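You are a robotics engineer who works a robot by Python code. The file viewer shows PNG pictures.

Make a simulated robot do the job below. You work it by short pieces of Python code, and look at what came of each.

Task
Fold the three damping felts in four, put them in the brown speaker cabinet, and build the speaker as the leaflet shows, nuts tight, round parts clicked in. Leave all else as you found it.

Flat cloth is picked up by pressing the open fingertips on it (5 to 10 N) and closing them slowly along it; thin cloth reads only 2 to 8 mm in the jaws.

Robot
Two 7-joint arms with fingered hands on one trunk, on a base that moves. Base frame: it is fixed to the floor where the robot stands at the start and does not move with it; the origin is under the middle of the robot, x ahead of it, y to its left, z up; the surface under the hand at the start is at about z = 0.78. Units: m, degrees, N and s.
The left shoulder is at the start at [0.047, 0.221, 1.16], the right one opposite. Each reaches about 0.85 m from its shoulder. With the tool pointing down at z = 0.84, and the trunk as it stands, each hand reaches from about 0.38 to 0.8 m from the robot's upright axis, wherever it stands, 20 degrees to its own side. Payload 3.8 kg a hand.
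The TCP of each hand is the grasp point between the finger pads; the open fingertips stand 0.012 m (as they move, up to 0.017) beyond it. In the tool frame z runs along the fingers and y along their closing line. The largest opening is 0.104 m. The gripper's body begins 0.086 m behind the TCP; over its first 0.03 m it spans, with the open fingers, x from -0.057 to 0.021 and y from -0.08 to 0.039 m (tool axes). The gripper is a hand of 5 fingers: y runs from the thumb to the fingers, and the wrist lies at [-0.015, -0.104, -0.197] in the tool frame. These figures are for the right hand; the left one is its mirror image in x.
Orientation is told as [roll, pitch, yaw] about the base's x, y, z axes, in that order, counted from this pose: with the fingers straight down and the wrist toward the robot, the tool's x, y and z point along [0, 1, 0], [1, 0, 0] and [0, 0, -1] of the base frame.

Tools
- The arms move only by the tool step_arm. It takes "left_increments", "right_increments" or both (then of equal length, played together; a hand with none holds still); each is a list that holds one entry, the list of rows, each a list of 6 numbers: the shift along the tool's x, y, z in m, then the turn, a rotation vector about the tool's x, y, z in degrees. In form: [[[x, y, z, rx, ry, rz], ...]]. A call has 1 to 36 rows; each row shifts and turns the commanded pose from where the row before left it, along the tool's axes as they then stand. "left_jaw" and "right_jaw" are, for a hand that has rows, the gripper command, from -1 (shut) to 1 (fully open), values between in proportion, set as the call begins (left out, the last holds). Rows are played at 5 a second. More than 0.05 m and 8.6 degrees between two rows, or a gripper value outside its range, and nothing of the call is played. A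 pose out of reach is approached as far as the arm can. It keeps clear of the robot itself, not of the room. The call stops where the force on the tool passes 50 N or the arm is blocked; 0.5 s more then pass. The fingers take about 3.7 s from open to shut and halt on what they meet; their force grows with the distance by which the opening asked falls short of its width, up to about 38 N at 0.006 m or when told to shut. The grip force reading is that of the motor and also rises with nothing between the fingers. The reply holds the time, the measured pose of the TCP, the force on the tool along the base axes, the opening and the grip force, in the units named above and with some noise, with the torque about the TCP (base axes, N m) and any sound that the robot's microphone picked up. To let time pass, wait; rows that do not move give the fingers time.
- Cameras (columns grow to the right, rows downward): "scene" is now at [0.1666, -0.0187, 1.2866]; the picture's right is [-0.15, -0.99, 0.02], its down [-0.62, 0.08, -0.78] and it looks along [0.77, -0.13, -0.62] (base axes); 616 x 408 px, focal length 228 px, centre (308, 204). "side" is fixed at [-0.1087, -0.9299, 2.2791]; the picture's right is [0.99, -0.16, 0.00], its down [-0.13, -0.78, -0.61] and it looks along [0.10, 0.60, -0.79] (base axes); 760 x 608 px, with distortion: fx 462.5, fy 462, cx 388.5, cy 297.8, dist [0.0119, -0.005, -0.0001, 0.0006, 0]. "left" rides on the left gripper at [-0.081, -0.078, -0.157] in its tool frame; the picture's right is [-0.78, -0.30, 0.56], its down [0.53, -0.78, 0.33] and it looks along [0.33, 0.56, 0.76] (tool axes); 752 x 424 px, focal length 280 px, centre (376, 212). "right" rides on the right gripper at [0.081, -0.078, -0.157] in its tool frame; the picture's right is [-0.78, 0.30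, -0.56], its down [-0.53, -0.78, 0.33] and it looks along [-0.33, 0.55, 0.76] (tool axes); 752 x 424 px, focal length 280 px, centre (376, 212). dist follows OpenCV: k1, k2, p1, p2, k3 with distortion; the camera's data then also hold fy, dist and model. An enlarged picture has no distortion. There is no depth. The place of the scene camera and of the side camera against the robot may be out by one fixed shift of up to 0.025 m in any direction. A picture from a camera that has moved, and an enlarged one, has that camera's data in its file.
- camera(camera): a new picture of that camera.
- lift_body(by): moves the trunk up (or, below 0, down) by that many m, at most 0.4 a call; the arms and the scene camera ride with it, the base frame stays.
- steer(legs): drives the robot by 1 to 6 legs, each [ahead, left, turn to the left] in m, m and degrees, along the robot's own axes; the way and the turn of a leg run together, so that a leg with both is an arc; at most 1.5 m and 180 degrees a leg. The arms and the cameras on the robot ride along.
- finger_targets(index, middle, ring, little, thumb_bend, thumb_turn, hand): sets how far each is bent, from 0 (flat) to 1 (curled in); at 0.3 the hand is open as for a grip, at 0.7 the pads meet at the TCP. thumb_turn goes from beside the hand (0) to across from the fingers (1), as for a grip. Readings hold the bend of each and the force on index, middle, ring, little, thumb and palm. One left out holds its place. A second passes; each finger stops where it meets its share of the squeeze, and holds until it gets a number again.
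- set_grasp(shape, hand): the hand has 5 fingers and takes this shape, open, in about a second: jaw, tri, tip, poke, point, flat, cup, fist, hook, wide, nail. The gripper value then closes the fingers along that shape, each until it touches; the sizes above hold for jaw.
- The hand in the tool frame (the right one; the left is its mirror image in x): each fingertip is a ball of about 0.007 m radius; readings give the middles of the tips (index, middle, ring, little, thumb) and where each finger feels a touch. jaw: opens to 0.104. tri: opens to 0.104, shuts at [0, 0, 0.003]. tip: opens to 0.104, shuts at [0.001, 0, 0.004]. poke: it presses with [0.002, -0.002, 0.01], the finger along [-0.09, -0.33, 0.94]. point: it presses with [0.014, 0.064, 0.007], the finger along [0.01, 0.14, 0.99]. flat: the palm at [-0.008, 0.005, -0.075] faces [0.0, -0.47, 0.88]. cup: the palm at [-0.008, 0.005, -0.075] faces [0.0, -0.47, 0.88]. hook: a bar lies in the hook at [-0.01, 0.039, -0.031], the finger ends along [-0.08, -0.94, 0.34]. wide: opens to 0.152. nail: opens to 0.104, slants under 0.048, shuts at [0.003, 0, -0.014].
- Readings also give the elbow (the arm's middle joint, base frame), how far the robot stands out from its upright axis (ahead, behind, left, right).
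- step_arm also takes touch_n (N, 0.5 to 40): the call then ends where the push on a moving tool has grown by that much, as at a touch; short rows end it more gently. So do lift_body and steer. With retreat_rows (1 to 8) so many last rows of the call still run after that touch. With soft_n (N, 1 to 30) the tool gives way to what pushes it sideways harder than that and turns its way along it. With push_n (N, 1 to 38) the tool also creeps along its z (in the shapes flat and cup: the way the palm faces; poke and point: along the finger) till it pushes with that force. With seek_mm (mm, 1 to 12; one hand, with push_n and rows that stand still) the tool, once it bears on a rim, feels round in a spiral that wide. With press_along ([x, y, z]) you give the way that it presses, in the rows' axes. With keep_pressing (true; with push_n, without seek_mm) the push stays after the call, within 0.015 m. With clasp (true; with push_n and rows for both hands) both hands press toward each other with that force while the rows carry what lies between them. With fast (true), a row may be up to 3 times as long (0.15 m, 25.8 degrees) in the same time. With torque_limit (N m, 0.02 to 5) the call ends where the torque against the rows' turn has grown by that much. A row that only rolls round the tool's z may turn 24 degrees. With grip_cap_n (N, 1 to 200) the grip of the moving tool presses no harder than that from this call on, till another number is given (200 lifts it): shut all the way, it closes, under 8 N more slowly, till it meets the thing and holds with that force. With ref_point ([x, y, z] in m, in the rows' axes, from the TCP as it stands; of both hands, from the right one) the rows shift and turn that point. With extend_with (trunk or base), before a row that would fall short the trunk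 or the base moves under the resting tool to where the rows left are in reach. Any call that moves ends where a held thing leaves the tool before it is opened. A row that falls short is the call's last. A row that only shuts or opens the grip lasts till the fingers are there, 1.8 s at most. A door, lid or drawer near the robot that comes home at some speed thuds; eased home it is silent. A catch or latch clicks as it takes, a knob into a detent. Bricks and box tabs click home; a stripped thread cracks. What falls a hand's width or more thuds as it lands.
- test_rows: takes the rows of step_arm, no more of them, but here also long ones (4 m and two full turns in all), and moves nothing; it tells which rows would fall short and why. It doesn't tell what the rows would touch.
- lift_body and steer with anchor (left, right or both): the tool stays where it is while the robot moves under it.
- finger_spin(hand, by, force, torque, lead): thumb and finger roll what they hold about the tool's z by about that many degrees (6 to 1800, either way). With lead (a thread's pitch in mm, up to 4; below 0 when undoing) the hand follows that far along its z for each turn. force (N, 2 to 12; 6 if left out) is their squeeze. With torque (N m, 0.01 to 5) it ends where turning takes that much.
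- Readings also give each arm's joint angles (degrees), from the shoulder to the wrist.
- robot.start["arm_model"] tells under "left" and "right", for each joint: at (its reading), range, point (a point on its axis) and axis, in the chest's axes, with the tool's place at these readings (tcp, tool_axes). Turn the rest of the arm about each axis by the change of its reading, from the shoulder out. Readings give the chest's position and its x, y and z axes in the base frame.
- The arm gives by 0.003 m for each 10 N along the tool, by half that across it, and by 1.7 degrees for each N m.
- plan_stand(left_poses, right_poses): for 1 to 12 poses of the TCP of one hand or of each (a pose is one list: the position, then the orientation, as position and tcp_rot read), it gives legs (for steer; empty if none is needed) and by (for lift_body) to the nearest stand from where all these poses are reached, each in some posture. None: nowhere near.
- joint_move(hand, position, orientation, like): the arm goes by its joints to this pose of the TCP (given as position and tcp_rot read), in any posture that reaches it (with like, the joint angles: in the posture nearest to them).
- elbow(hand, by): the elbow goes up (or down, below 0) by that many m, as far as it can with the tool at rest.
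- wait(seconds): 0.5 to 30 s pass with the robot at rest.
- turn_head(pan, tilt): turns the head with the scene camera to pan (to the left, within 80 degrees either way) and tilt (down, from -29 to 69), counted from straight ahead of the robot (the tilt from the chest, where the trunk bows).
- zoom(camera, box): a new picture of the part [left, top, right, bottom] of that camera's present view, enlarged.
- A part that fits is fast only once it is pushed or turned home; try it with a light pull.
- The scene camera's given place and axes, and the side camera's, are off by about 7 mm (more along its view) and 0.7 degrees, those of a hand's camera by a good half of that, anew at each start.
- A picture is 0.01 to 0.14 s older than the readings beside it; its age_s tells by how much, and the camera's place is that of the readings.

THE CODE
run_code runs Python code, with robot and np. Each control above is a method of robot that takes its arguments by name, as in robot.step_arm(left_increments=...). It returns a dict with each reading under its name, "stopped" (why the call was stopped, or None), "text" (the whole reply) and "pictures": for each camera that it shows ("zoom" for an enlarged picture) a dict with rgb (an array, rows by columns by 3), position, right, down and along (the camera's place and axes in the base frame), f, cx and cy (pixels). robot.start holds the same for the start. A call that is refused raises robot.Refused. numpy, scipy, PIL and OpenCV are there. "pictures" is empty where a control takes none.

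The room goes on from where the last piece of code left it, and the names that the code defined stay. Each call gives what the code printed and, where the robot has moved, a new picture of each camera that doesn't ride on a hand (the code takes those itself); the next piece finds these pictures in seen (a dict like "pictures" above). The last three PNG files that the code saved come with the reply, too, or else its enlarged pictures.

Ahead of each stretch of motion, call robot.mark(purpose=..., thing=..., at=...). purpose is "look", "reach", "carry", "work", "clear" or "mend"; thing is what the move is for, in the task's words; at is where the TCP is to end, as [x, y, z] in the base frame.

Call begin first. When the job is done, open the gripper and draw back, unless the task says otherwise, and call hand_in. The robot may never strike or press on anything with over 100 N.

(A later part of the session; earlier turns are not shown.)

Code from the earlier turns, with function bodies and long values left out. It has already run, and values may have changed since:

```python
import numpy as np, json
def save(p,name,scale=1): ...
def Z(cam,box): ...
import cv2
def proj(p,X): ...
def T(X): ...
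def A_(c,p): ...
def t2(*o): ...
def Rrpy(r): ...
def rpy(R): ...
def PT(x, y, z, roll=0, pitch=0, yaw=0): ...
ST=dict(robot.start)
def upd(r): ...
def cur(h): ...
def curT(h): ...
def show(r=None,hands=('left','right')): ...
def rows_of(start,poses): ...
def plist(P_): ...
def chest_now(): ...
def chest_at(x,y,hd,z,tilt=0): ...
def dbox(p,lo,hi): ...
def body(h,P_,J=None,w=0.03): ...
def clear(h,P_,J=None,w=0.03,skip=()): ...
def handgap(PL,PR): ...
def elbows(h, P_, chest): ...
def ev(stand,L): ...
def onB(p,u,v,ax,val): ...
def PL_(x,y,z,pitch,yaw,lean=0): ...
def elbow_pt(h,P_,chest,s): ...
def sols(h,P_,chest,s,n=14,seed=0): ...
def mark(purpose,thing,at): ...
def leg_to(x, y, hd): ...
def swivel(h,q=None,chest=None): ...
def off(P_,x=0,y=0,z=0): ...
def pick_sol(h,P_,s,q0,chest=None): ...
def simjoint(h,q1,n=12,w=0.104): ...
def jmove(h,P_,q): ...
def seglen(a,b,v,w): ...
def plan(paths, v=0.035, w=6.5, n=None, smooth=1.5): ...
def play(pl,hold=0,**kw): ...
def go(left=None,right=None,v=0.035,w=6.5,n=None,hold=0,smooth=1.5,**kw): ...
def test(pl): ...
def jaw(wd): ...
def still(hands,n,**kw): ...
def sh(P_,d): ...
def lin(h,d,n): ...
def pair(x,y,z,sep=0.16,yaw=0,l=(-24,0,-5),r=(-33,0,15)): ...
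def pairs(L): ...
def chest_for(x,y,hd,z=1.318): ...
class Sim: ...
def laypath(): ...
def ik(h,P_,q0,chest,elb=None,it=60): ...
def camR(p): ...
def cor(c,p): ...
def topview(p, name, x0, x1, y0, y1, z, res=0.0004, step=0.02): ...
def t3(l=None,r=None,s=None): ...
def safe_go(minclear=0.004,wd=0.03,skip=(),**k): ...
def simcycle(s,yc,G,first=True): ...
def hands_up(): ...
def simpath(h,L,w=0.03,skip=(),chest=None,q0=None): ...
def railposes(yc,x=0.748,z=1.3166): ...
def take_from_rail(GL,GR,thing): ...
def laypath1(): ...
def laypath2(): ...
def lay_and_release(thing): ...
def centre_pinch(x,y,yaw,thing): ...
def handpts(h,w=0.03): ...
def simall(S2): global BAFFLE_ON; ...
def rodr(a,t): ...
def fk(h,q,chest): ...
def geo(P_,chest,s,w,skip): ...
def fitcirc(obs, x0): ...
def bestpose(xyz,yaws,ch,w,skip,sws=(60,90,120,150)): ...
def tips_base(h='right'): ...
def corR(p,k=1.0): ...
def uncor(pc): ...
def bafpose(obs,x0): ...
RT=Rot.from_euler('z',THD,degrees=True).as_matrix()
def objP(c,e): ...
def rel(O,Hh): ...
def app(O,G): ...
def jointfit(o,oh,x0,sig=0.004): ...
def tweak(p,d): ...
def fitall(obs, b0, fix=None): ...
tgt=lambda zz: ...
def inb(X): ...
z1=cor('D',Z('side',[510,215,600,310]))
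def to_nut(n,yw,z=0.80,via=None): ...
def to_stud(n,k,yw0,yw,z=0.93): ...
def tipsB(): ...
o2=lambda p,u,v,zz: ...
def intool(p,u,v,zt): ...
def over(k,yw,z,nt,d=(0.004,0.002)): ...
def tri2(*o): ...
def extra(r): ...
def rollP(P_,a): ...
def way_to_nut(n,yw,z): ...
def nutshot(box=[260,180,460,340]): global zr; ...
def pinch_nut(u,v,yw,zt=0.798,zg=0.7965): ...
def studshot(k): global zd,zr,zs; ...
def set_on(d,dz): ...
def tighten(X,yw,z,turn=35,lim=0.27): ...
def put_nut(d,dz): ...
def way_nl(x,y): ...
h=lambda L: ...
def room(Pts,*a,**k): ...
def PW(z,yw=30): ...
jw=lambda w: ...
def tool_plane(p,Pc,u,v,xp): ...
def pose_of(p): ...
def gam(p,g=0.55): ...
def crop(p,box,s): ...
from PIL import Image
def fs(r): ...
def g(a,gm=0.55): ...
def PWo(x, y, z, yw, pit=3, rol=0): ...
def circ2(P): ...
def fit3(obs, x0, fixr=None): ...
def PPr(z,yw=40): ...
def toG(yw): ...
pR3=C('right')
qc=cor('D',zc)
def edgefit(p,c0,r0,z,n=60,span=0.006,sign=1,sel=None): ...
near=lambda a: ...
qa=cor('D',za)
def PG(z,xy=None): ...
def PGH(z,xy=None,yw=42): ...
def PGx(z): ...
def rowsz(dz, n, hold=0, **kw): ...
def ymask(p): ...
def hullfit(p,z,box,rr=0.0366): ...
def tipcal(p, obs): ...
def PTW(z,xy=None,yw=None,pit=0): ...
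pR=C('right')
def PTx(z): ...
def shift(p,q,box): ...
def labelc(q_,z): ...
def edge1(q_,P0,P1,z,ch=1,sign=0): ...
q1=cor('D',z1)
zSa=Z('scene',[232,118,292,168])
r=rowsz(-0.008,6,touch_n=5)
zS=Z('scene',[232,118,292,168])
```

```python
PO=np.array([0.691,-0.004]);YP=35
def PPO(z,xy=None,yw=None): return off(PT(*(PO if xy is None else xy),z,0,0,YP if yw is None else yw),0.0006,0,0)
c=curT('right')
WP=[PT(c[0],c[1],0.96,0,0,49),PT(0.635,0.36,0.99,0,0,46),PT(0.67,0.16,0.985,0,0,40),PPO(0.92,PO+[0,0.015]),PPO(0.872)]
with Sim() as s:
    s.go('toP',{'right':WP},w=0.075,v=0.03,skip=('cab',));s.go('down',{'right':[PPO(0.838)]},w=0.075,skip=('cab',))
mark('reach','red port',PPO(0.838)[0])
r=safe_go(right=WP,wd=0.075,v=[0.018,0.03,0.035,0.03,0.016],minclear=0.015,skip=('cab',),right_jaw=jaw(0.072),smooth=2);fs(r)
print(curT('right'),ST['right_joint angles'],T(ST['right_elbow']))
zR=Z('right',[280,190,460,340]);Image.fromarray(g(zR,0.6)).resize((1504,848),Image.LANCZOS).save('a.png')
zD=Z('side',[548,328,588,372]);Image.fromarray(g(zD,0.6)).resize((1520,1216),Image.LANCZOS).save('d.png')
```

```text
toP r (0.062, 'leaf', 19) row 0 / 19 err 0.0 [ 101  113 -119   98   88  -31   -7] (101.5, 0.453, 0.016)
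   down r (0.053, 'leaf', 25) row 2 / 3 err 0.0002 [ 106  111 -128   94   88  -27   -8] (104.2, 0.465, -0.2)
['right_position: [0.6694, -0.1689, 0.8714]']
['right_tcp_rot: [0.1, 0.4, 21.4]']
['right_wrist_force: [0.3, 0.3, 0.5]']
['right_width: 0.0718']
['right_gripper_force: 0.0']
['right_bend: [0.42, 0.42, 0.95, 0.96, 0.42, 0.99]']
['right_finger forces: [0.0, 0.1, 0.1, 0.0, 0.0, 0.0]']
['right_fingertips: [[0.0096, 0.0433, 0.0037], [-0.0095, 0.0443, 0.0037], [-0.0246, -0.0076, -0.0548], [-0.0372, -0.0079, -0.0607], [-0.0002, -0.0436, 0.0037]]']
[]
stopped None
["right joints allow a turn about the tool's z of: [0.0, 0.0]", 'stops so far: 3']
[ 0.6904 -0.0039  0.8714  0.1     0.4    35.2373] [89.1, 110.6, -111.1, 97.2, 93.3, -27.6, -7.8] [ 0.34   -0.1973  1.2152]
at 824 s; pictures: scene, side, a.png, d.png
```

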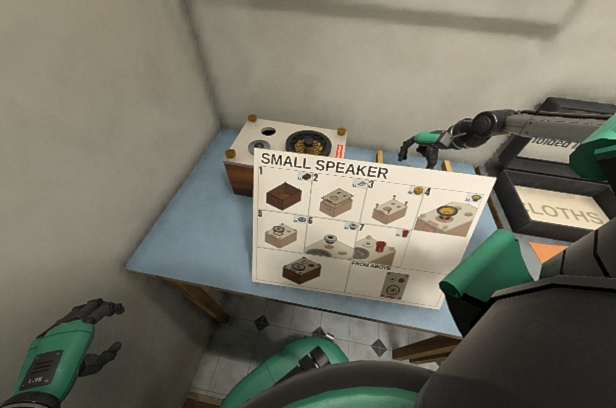

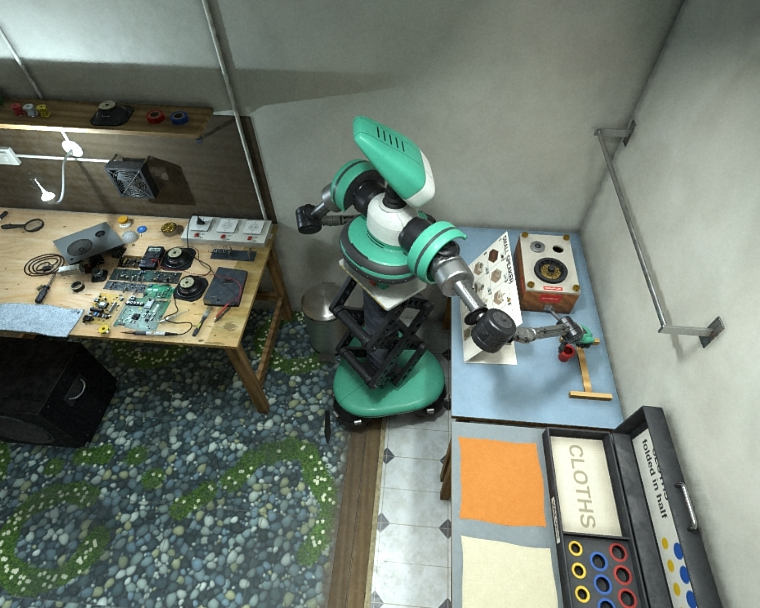

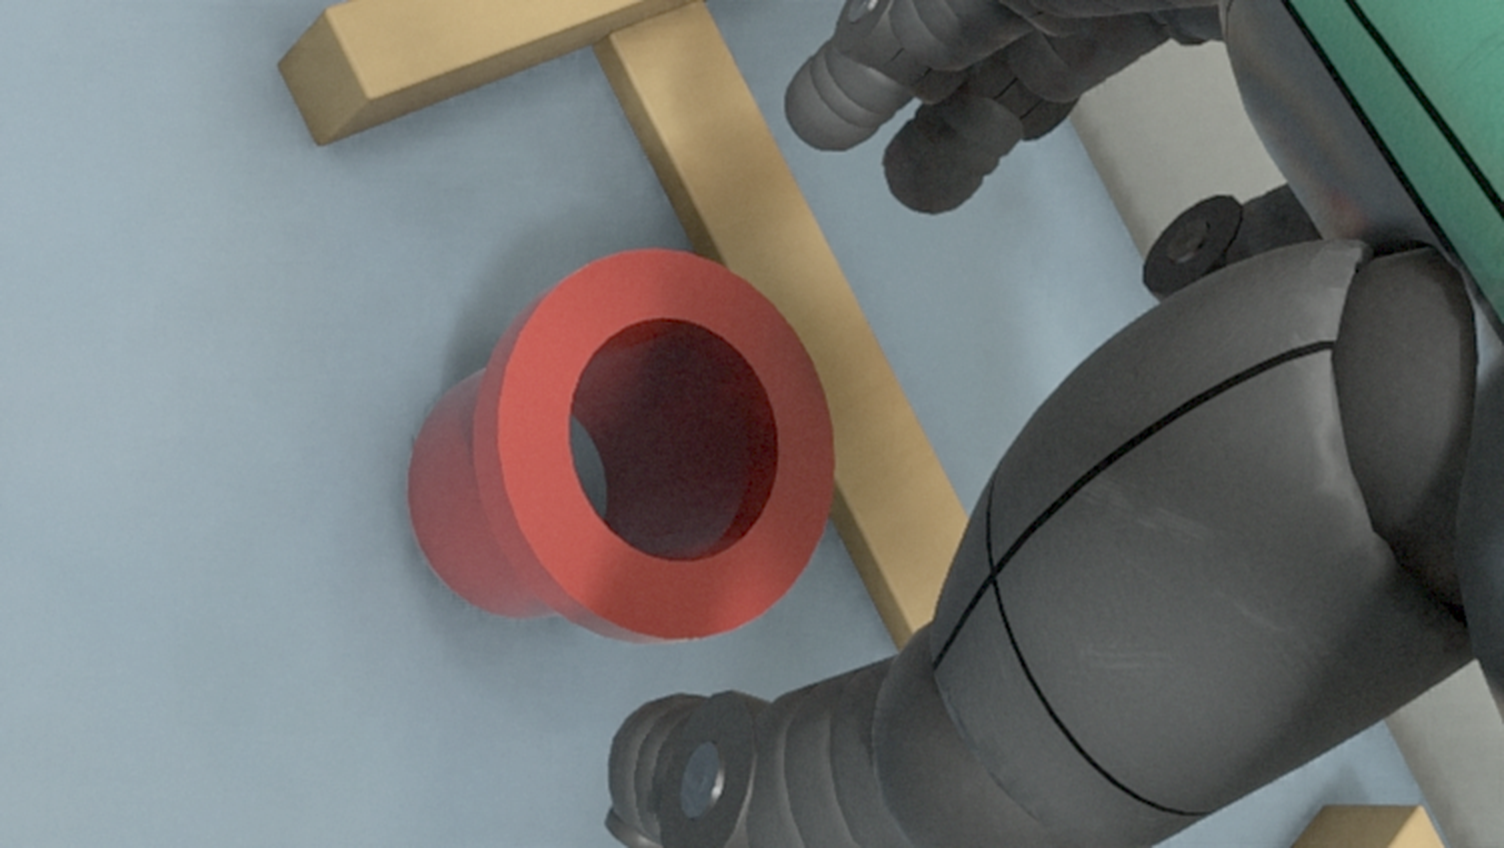

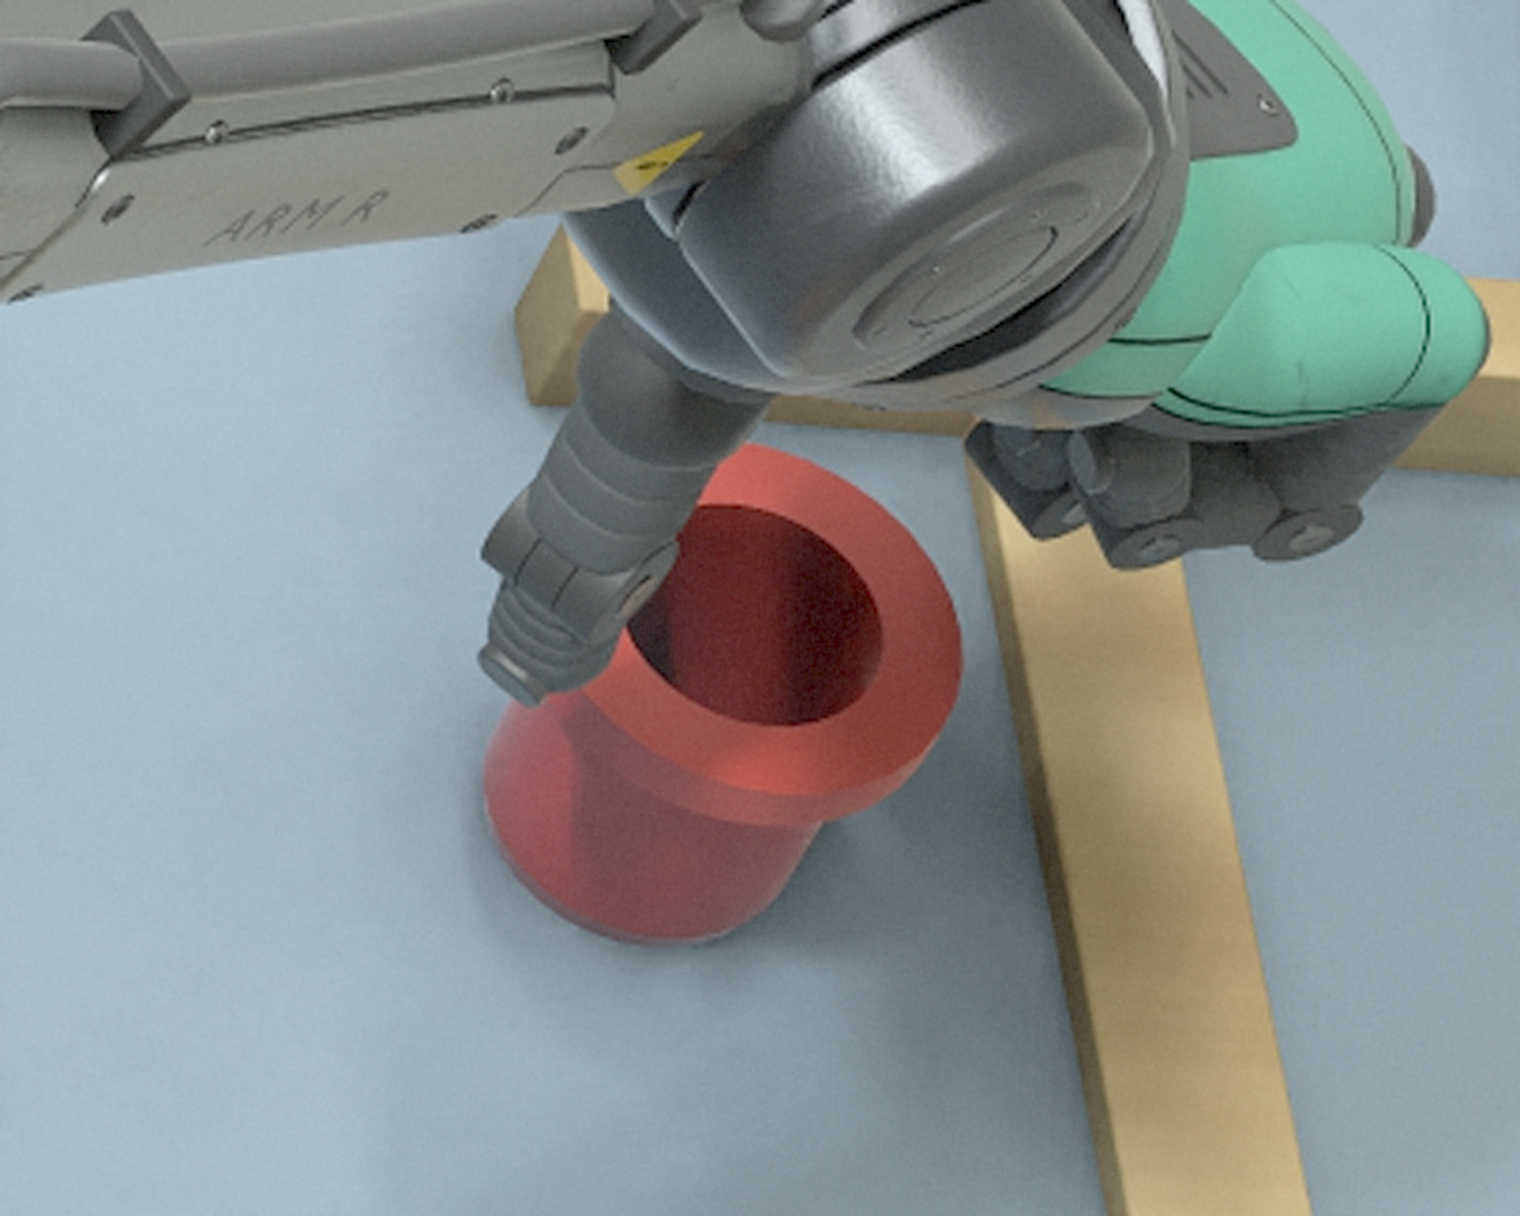

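```python
qR=tipcal(corR(zR),{0:(832,105),1:(931,165)})
qD=tipcal(cor('D',zD),{4:(553,632)})
tR=[(650,248),(590,262),(535,305),(505,370),(498,440),(512,515),(550,585),(610,628),(680,638),(750,620),(805,565),(832,490),(830,415),(805,345),(760,288),(705,257)]
tD=[(750,443),(820,462),(890,512),(940,580),(962,660),(945,730),(890,780),(810,796),(730,786),(650,748),(590,692)]
print('both',fit3([(qR,tR,0),(qD,tD,0)],[0.69,-0.004,0.837,0,0,0.027]))
for z in (0.834,0.837,0.840): print(z,circ2([o2(qR,u,v,z) for u,v in tR]),circ2([o2(qD,u,v,z) for u,v in tD]))
bR=[(490,360),(473,430),(482,505),(520,575),(570,622),(630,641)]
for z in (0.828,0.830,0.832): print('flange bottom',z,circ2([o2(qR,u,v,z) for u,v in bR]))
mR=[(440,400),(415,445),(408,490),(418,540),(450,588),(490,612),(530,617)]
for z in (0.785,0.787): print('tube bottom',z,circ2([o2(qR,u,v,z) for u,v in mR]))
iR=[(670,318),(615,335),(578,380),(570,430),(585,490),(625,542),(685,561),(740,540),(772,490),(775,420),(750,365),(715,330)]
print('mouth',circ2([o2(qR,u,v,0.837) for u,v in iR]))
```

```text
shift [[0.0004, 0.0018, 0.0005], [0.0007, 0.0003, 0.0007]]
  shift [[0.0037, -0.0003, 0.0012]]
both (array([ 0.6943, -0.0027,  0.8344, -0.0186, -0.0056,  0.0269]), 0.00068)
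0.834 [ 0.6951 -0.0026  0.0274  0.0003] [ 0.6937 -0.0027  0.0269  0.0004]
0.837 [ 0.6933 -0.0022  0.027   0.0003] [ 0.6925 -0.0046  0.0268  0.0004]
0.84 [ 0.6915 -0.0019  0.0266  0.0003] [ 0.6913 -0.0066  0.0268  0.0004]
flange bottom 0.828 [ 0.6936 -0.0025  0.0266  0.0001]
flange bottom 0.83 [ 0.6924 -0.0023  0.0263  0.0001]
flange bottom 0.832 [ 0.6913 -0.0021  0.026   0.0001]
tube bottom 0.785 [ 0.6952 -0.0024  0.0205  0.0001]
tube bottom 0.787 [ 0.6943 -0.0022  0.0203  0.0001]
mouth [ 0.6937 -0.0024  0.0167  0.0002]
at 824 s; pictures: none, as the robot has not moved
```

```python
PO=np.array([0.6943,-0.0025])
r=go(right=[PPO(0.849),PPO(0.8355)],v=[0.012,0.006],right_jaw=jaw(0.066));assert not r['stopped'];print(curT('right'))
r=still(['right'],1,right_jaw=jaw(0.032),grip_cap_n=15);fs(r);print(curT('right'),ST['right_joint angles'],T(ST['right_elbow']))
zR=Z('right',[310,190,490,340]);Image.fromarray(g(zR,0.6)).resize((1504,848),Image.LANCZOS).save('a.png')
zD=Z('side',[548,328,588,372]);Image.fromarray(g(zD,0.6)).save('d.png')
```

```text
[ 0.6941 -0.002   0.8357 -0.1     0.     35.2373]
['right_position: [0.673, -0.1677, 0.8352]']
['right_tcp_rot: [-0.1, 0.0, 21.4]']
['right_wrist_force: [0.1, 0.2, 0.4]']
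['right_width: 0.0456']
['right_gripper_force: 14.9']
['right_bend: [0.53, 0.53, 0.99, 1.0, 0.54, 1.0]']
['right_finger forces: [7.1, 7.4, 0.0, 0.0, 14.2, 0.0]']
['right_fingertips: [[0.0092, 0.0307, 0.004], [-0.0089, 0.0304, 0.003], [-0.0251, -0.0071, -0.0612], [-0.0362, -0.0061, -0.0668], [-0.0009, -0.0317, 0.0034]]']
['right_touch: [[0.0079, 0.025, 0.0035], [-0.0073, 0.0245, 0.003], -, -, [0.0008, -0.0267, 0.0028]]']
stopped None
["right joints allow a turn about the tool's z of: [0.0, 0.0]", 'stops so far: 3']
[ 0.6936 -0.0019  0.8352 -0.1     0.     35.2373] [88.1, 106.2, -116.7, 93.2, 96.0, -20.4, -9.3] [ 0.3581 -0.1866  1.212 ]
at 826 s; pictures: scene, side, a.png, d.png
```

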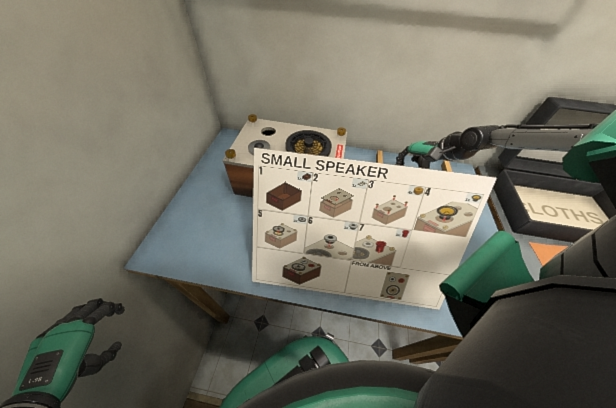

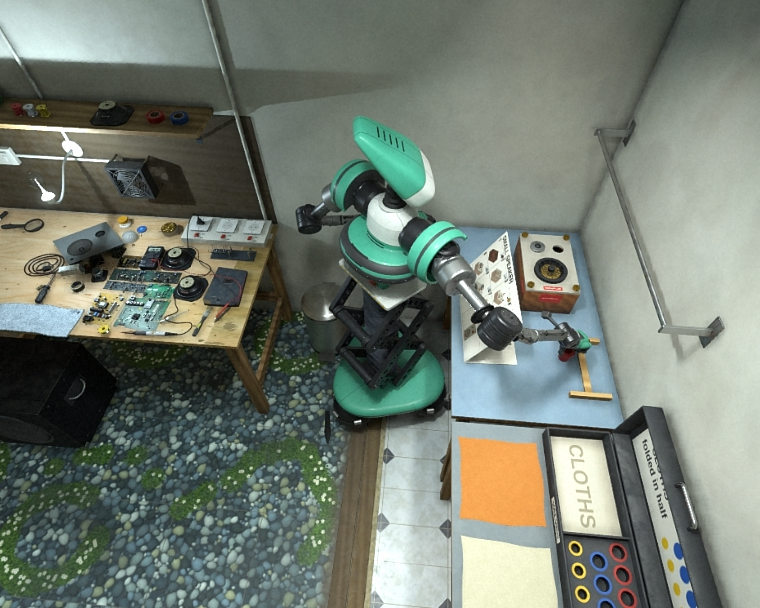

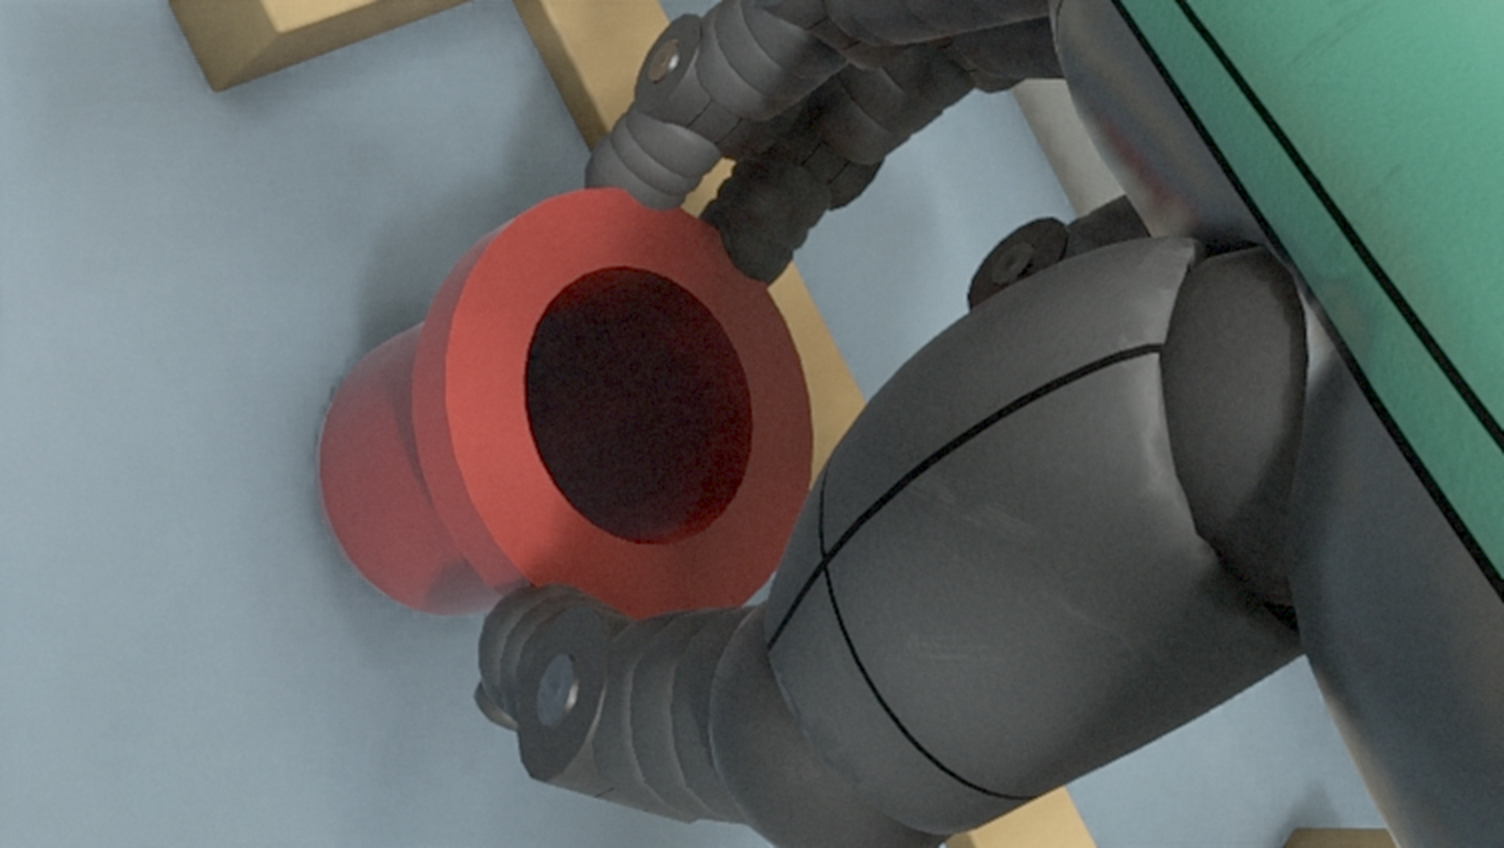

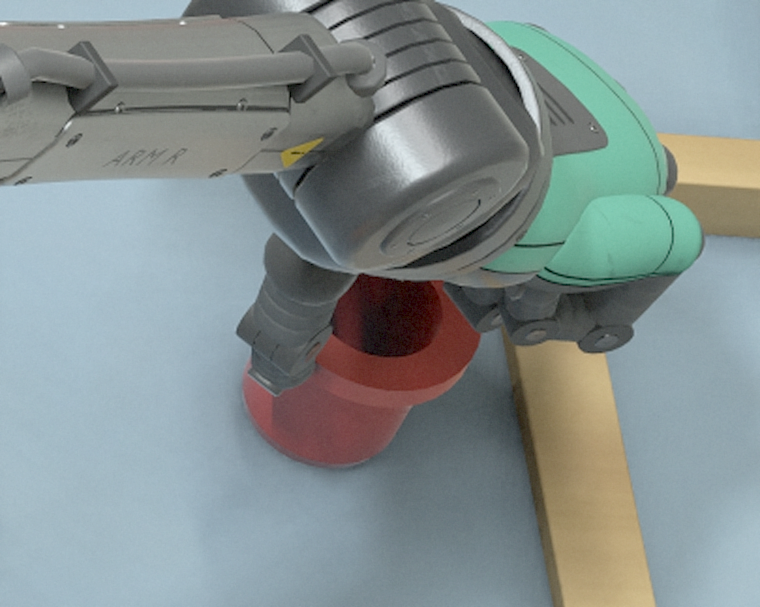

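```python
HP=np.array([0.694,0.4235])
WP2=[PPO(0.86),PPO(0.93,PO+[0,0.02]),PT(0.69,0.12,1.005,0,0,38),PT(0.693,0.32,1.005,0,0,46),PPO(0.998,HP,50),PPO(0.978,HP,50)]
with Sim() as s: s.go('toHP',{'right':WP2},w=0.05,v=0.03,skip=('cab',));s.go('dn',{'right':[PPO(0.925,HP,50)]},w=0.05,skip=('cab',))
mark('carry','red port',PPO(0.927,HP,50)[0])
r=safe_go(right=WP2,wd=0.05,v=[0.014,0.028,0.032,0.035,0.03,0.012],minclear=0.015,skip=('cab',),smooth=2);fs(r)
print(curT('right'),ST['right_joint angles'],T(ST['right_elbow']))
zR=Z('right',[290,205,430,315]);Image.fromarray(g(zR,0.5)).resize((1504,848),Image.LANCZOS).save('a.png')
zS=Z('scene',[240,98,300,148]);Image.fromarray(g(zS,0.6)).resize((1232,816),Image.LANCZOS).save('b.png')
```

```text
toHP r (0.061, 'leaf', 26) row 0 / 20 err 0.0001 [ 92  54 -94  80  73 -50  27] (92.9, 0.513, 0.037)
   dn r (0.071, 'leaf', 20) row 3 / 4 err 0.0001 [ 85  53 -92  78  69 -45  28] (93.0, 0.521, 0.042)
['right_position: [0.7775, 0.2445, 0.9788]']
['right_tcp_rot: [-0.3, -0.2, 35.7]']
['right_wrist_force: [0.2, 0.3, -0.1]']
['right_width: 0.0448']
['right_gripper_force: 15.3']
['right_bend: [0.53, 0.53, 1.0, 1.0, 0.54, 1.0]']
['right_finger forces: [7.5, 7.1, 0.0, 0.0, 14.2, 0.0]']
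['right_fingertips: [[0.0092, 0.0307, 0.004], [-0.009, 0.0294, 0.0037], [-0.0256, -0.0054, -0.0643], [-0.0373, -0.0065, -0.0702], [-0.0001, -0.0308, 0.0028]]']
['right_touch: [[0.0079, 0.0247, 0.0042], [-0.0075, 0.025, 0.004], -, -, [0.0, -0.0264, 0.0027]]']
stopped None
["right joints allow a turn about the tool's z of: [110.0, -60.0]", 'stops so far: 3']
[ 0.6965  0.4234  0.9788 -0.3    -0.2    49.5373] [91.4, 53.1, -93.3, 78.3, 73.0, -50.1, 26.7] [0.4898 0.0434 1.209 ]
at 832 s; pictures: scene, side, a.png, b.png
```

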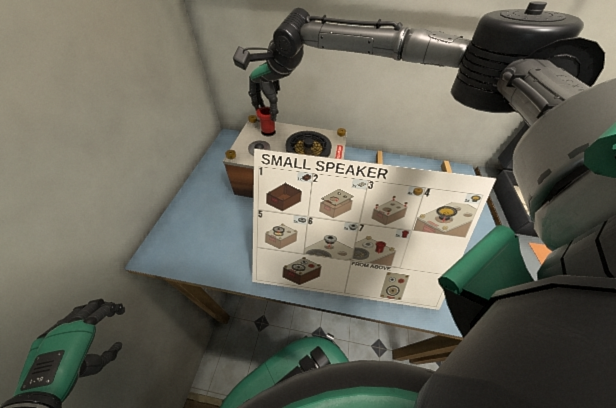

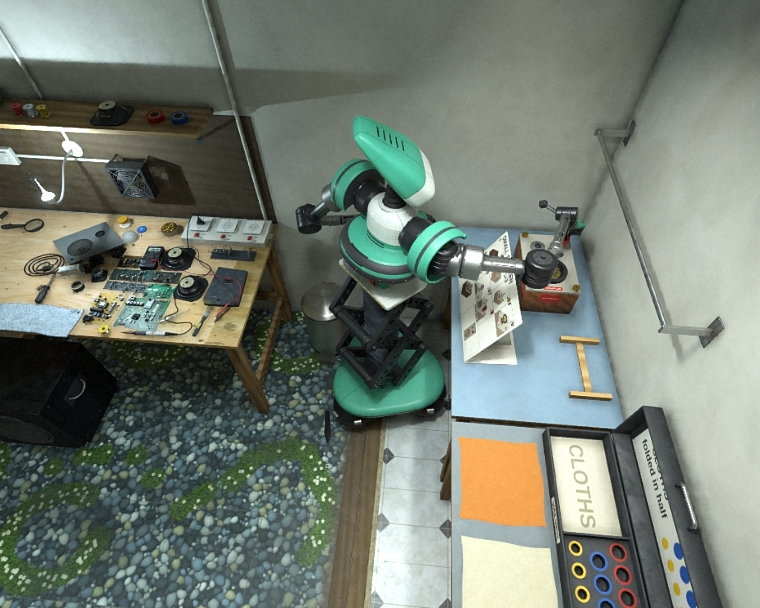

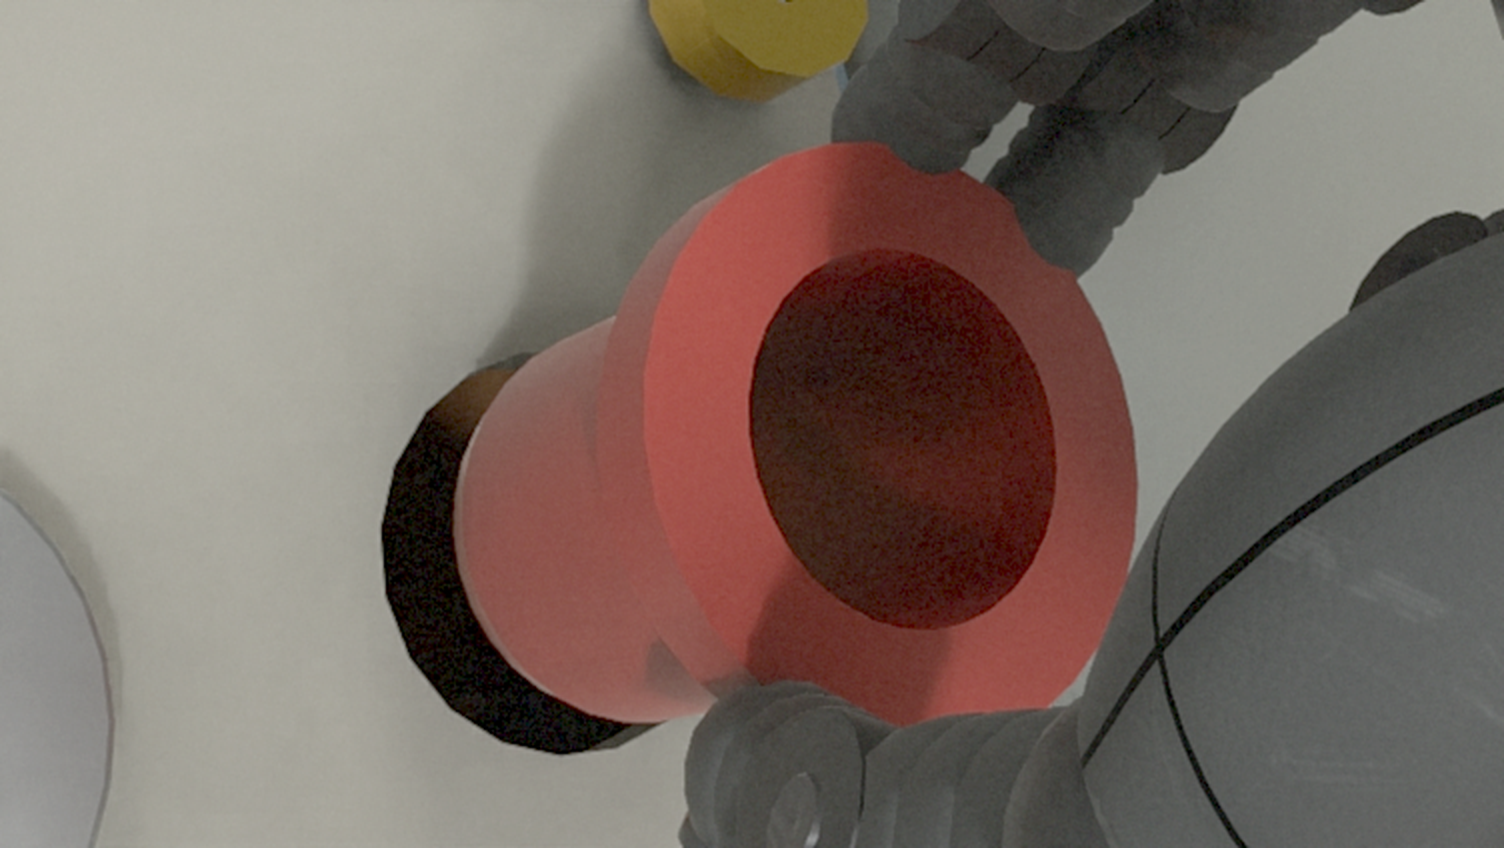

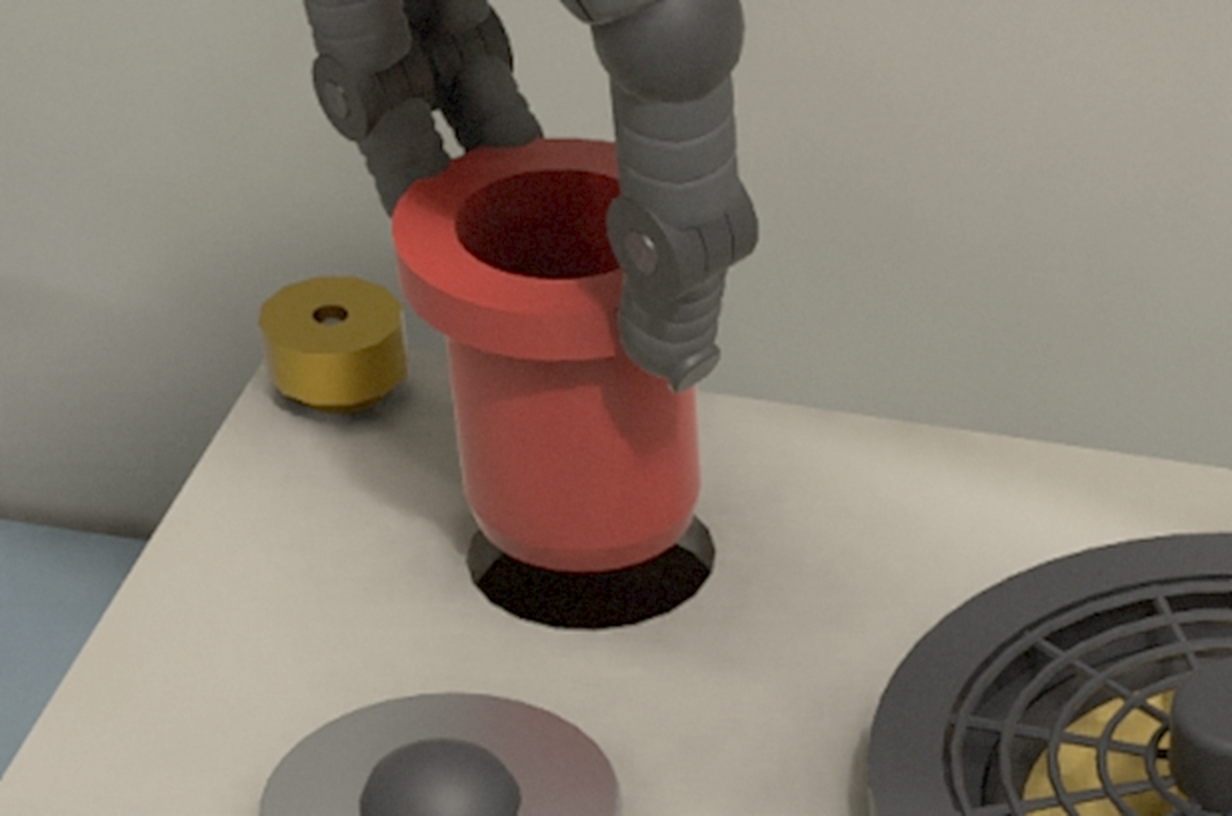

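```python
qR=corR(zR);qS=cor('S',zS)
tR=[(850,142),(780,160),(715,200),(668,272),(646,360),(648,455),(672,550),(710,630),(745,672),(1085,292),(1120,370),(1138,480),(1128,580),(1090,665),(1050,706)]
hR=[(530,352),(475,370),(428,410),(395,465),(381,530),(388,595),(412,660),(455,712),(505,745),(560,755),(620,745),(665,722)]
bR=[(530,362),(485,410),(460,465),(454,520),(462,580),(490,640),(540,690),(600,719),(650,722)]
ft,e=fit3([(qR,tR,0)],[0.696,0.423,0.978,0,0,0.027],{0:0.0271});print('port top',ft,e)
for z in (0.915,0.917,0.919): print('hole',z,circ2([o2(qR,u,v,z) for u,v in hR]))
for dz in (0.045,0.047,0.049): print('tube',dz,circ2([o2(qR,u,v,ft[2]-dz) for u,v in bR]))
tS=[(570,139),(615,143),(420,183),(393,220),(402,258),(445,292),(520,311),(580,313),(620,308)]
hS=[(467,565),(478,592),(510,615),(555,627),(605,627),(655,613),(697,585),(715,555),(708,528),(474,538)]
for z in (0.915,0.917,0.919): print('scene hole',z,circ2([o2(qS,u,v,z) for u,v in hS]),'top',circ2([o2(qS,u,v,z+ft[2]-0.917) for u,v in tS]))
# tube silhouette near its lower end
print('tube mid',np.round(o2(qS,(466+699)/2,495,ft[2]-0.044),4),np.round(o2(qS,(447+694)/2,345,ft[2]-0.016),4))
```

```text
port top [ 0.6963  0.4226  0.9787  0.0199 -0.0188  0.0271] 0.00014
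hole 0.915 [0.6951 0.4233 0.022  0.0001]
hole 0.917 [0.6941 0.4232 0.0218 0.0001]
hole 0.919 [0.693  0.4232 0.0216 0.0001]
tube 0.045 [0.6927 0.4232 0.0197 0.0001]
tube 0.047 [0.6938 0.4233 0.0199 0.0001]
tube 0.049 [0.695  0.4234 0.0201 0.0001]
scene hole 0.915 [0.6958 0.4207 0.0217 0.0004] top [0.6982 0.4208 0.0265 0.0003]
scene hole 0.917 [0.6931 0.4197 0.0216 0.0004] top [0.695  0.4197 0.0264 0.0003]
scene hole 0.919 [0.6904 0.4187 0.0215 0.0004] top [0.6917 0.4186 0.0262 0.0003]
tube mid [0.6849 0.417  0.9347] [0.6859 0.4165 0.9627]
at 832 s; pictures: none, as the robot has not moved
```

```python
c=curT('right');px=np.array([c[0]-0.0015,c[1]+0.0003])
def PPx(z): return PT(*px,z,0,0,49.6)
r=go(right=[PPx(0.971),PPx(0.922)],v=0.005,touch_n=4);fs(r);print(curT('right'))
zS1=Z('scene',[240,106,300,156]);Image.fromarray(g(zS1,0.6)).resize((1232,816),Image.LANCZOS).save('b.png')
```

```text
['right_position: [0.7755, 0.2455, 0.9284]']
['right_tcp_rot: [0.2, 0.2, 35.6]']
['right_wrist_force: [0.4, 0.7, 0.4]']
['right_width: 0.0441']
['right_gripper_force: 15.1']
['right_bend: [0.53, 0.53, 1.0, 1.0, 0.52, 1.0]']
['right_finger forces: [7.6, 7.8, 0.1, 0.0, 14.2, 0.0]']
['right_fingertips: [[0.0097, 0.0292, 0.0031], [-0.008, 0.0284, 0.0046], [-0.0256, -0.0054, -0.0643], [-0.0373, -0.0065, -0.0702], [0.0011, -0.0314, 0.0039]]']
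['right_touch: [[0.0091, 0.0249, 0.0046], [-0.0067, 0.0249, 0.0049], -, -, [0.0014, -0.0264, 0.0031]]']
stopped stopped in row 13 (right hand): the force on the tool changed by as much as was asked; the commanded pose now lies on the row's line, as far along as the tool got
["right joints allow a turn about the tool's z of: [100.0, -60.0]", 'stops so far: 3', "stopped in row 13 (right hand): the force on the tool changed by as much as was asked; the commanded pose now lies on the row's line, as far along as the tool got"]
[ 0.6943  0.4238  0.9284  0.2     0.2    49.4373]
at 835 s; pictures: scene, side, b.png
```

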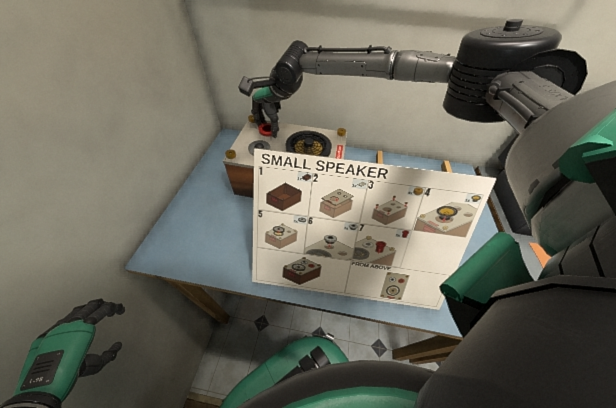

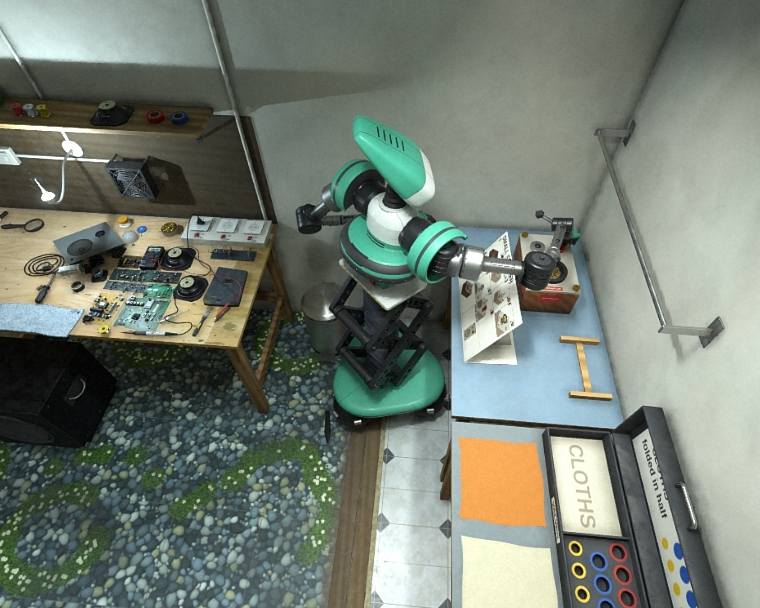

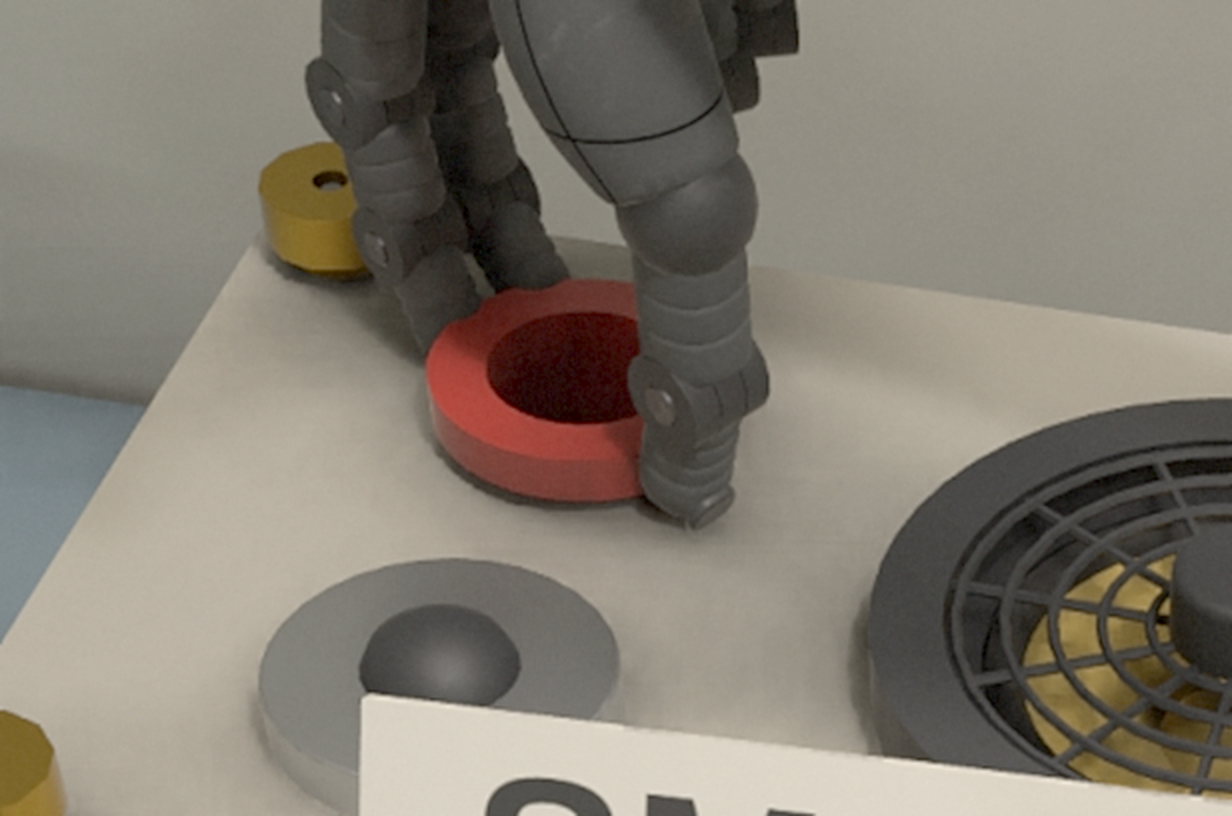

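```python
mark('work','red port',PPx(0.934)[0])
r=rowsz(-0.001,1,right_jaw=jaw(0.058));print(ST['right_wrist_force'],curT('right'),ST['right_width']);extra(r)
r=rowsz(-0.0115,2);print(ST['right_wrist_force'],curT('right'),ST['right_width']);extra(r)
r=rowsz(0.0,1,right_jaw=jaw(0.034));fs(r)
zS2=Z('scene',[240,106,300,156]);Image.fromarray(g(zS2,0.6)).resize((1232,816),Image.LANCZOS).save('b.png')
zR=Z('right',[290,205,430,315]);Image.fromarray(g(zR,0.5)).resize((1504,848),Image.LANCZOS).save('a.png')
```

```text
[0.3, 0.2, 0.2] [ 0.6939  0.4241  0.9293  0.1     0.2    49.4373] 0.0597
["right joints allow a turn about the tool's z of: [100.0, -60.0]", 'stops so far: 3']
[0.1, 0.4, 0.2] [ 0.6944  0.4246  0.941   0.1     0.2    49.4373] 0.0597
["right joints allow a turn about the tool's z of: [100.0, -60.0]", 'stops so far: 3']
['right_position: [0.7757, 0.2461, 0.9407]']
['right_tcp_rot: [0.1, 0.2, 35.6]']
['right_wrist_force: [0.3, 0.4, 0.1]']
['right_width: 0.0327']
['right_gripper_force: 0.0']
['right_bend: [0.57, 0.57, 0.95, 0.96, 0.58, 1.0]']
['right_finger forces: [0.1, 0.0, 0.0, 0.0, 0.0, 0.0]']
['right_fingertips: [[0.0078, 0.024, 0.0036], [-0.0081, 0.0235, 0.0044], [-0.025, -0.0066, -0.0547], [-0.0362, -0.0091, -0.0619], [0.0005, -0.0255, 0.0035]]']
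[]
stopped None
["right joints allow a turn about the tool's z of: [100.0, -60.0]", 'stops so far: 3']
at 839 s; pictures: scene, side, b.png, a.png
```

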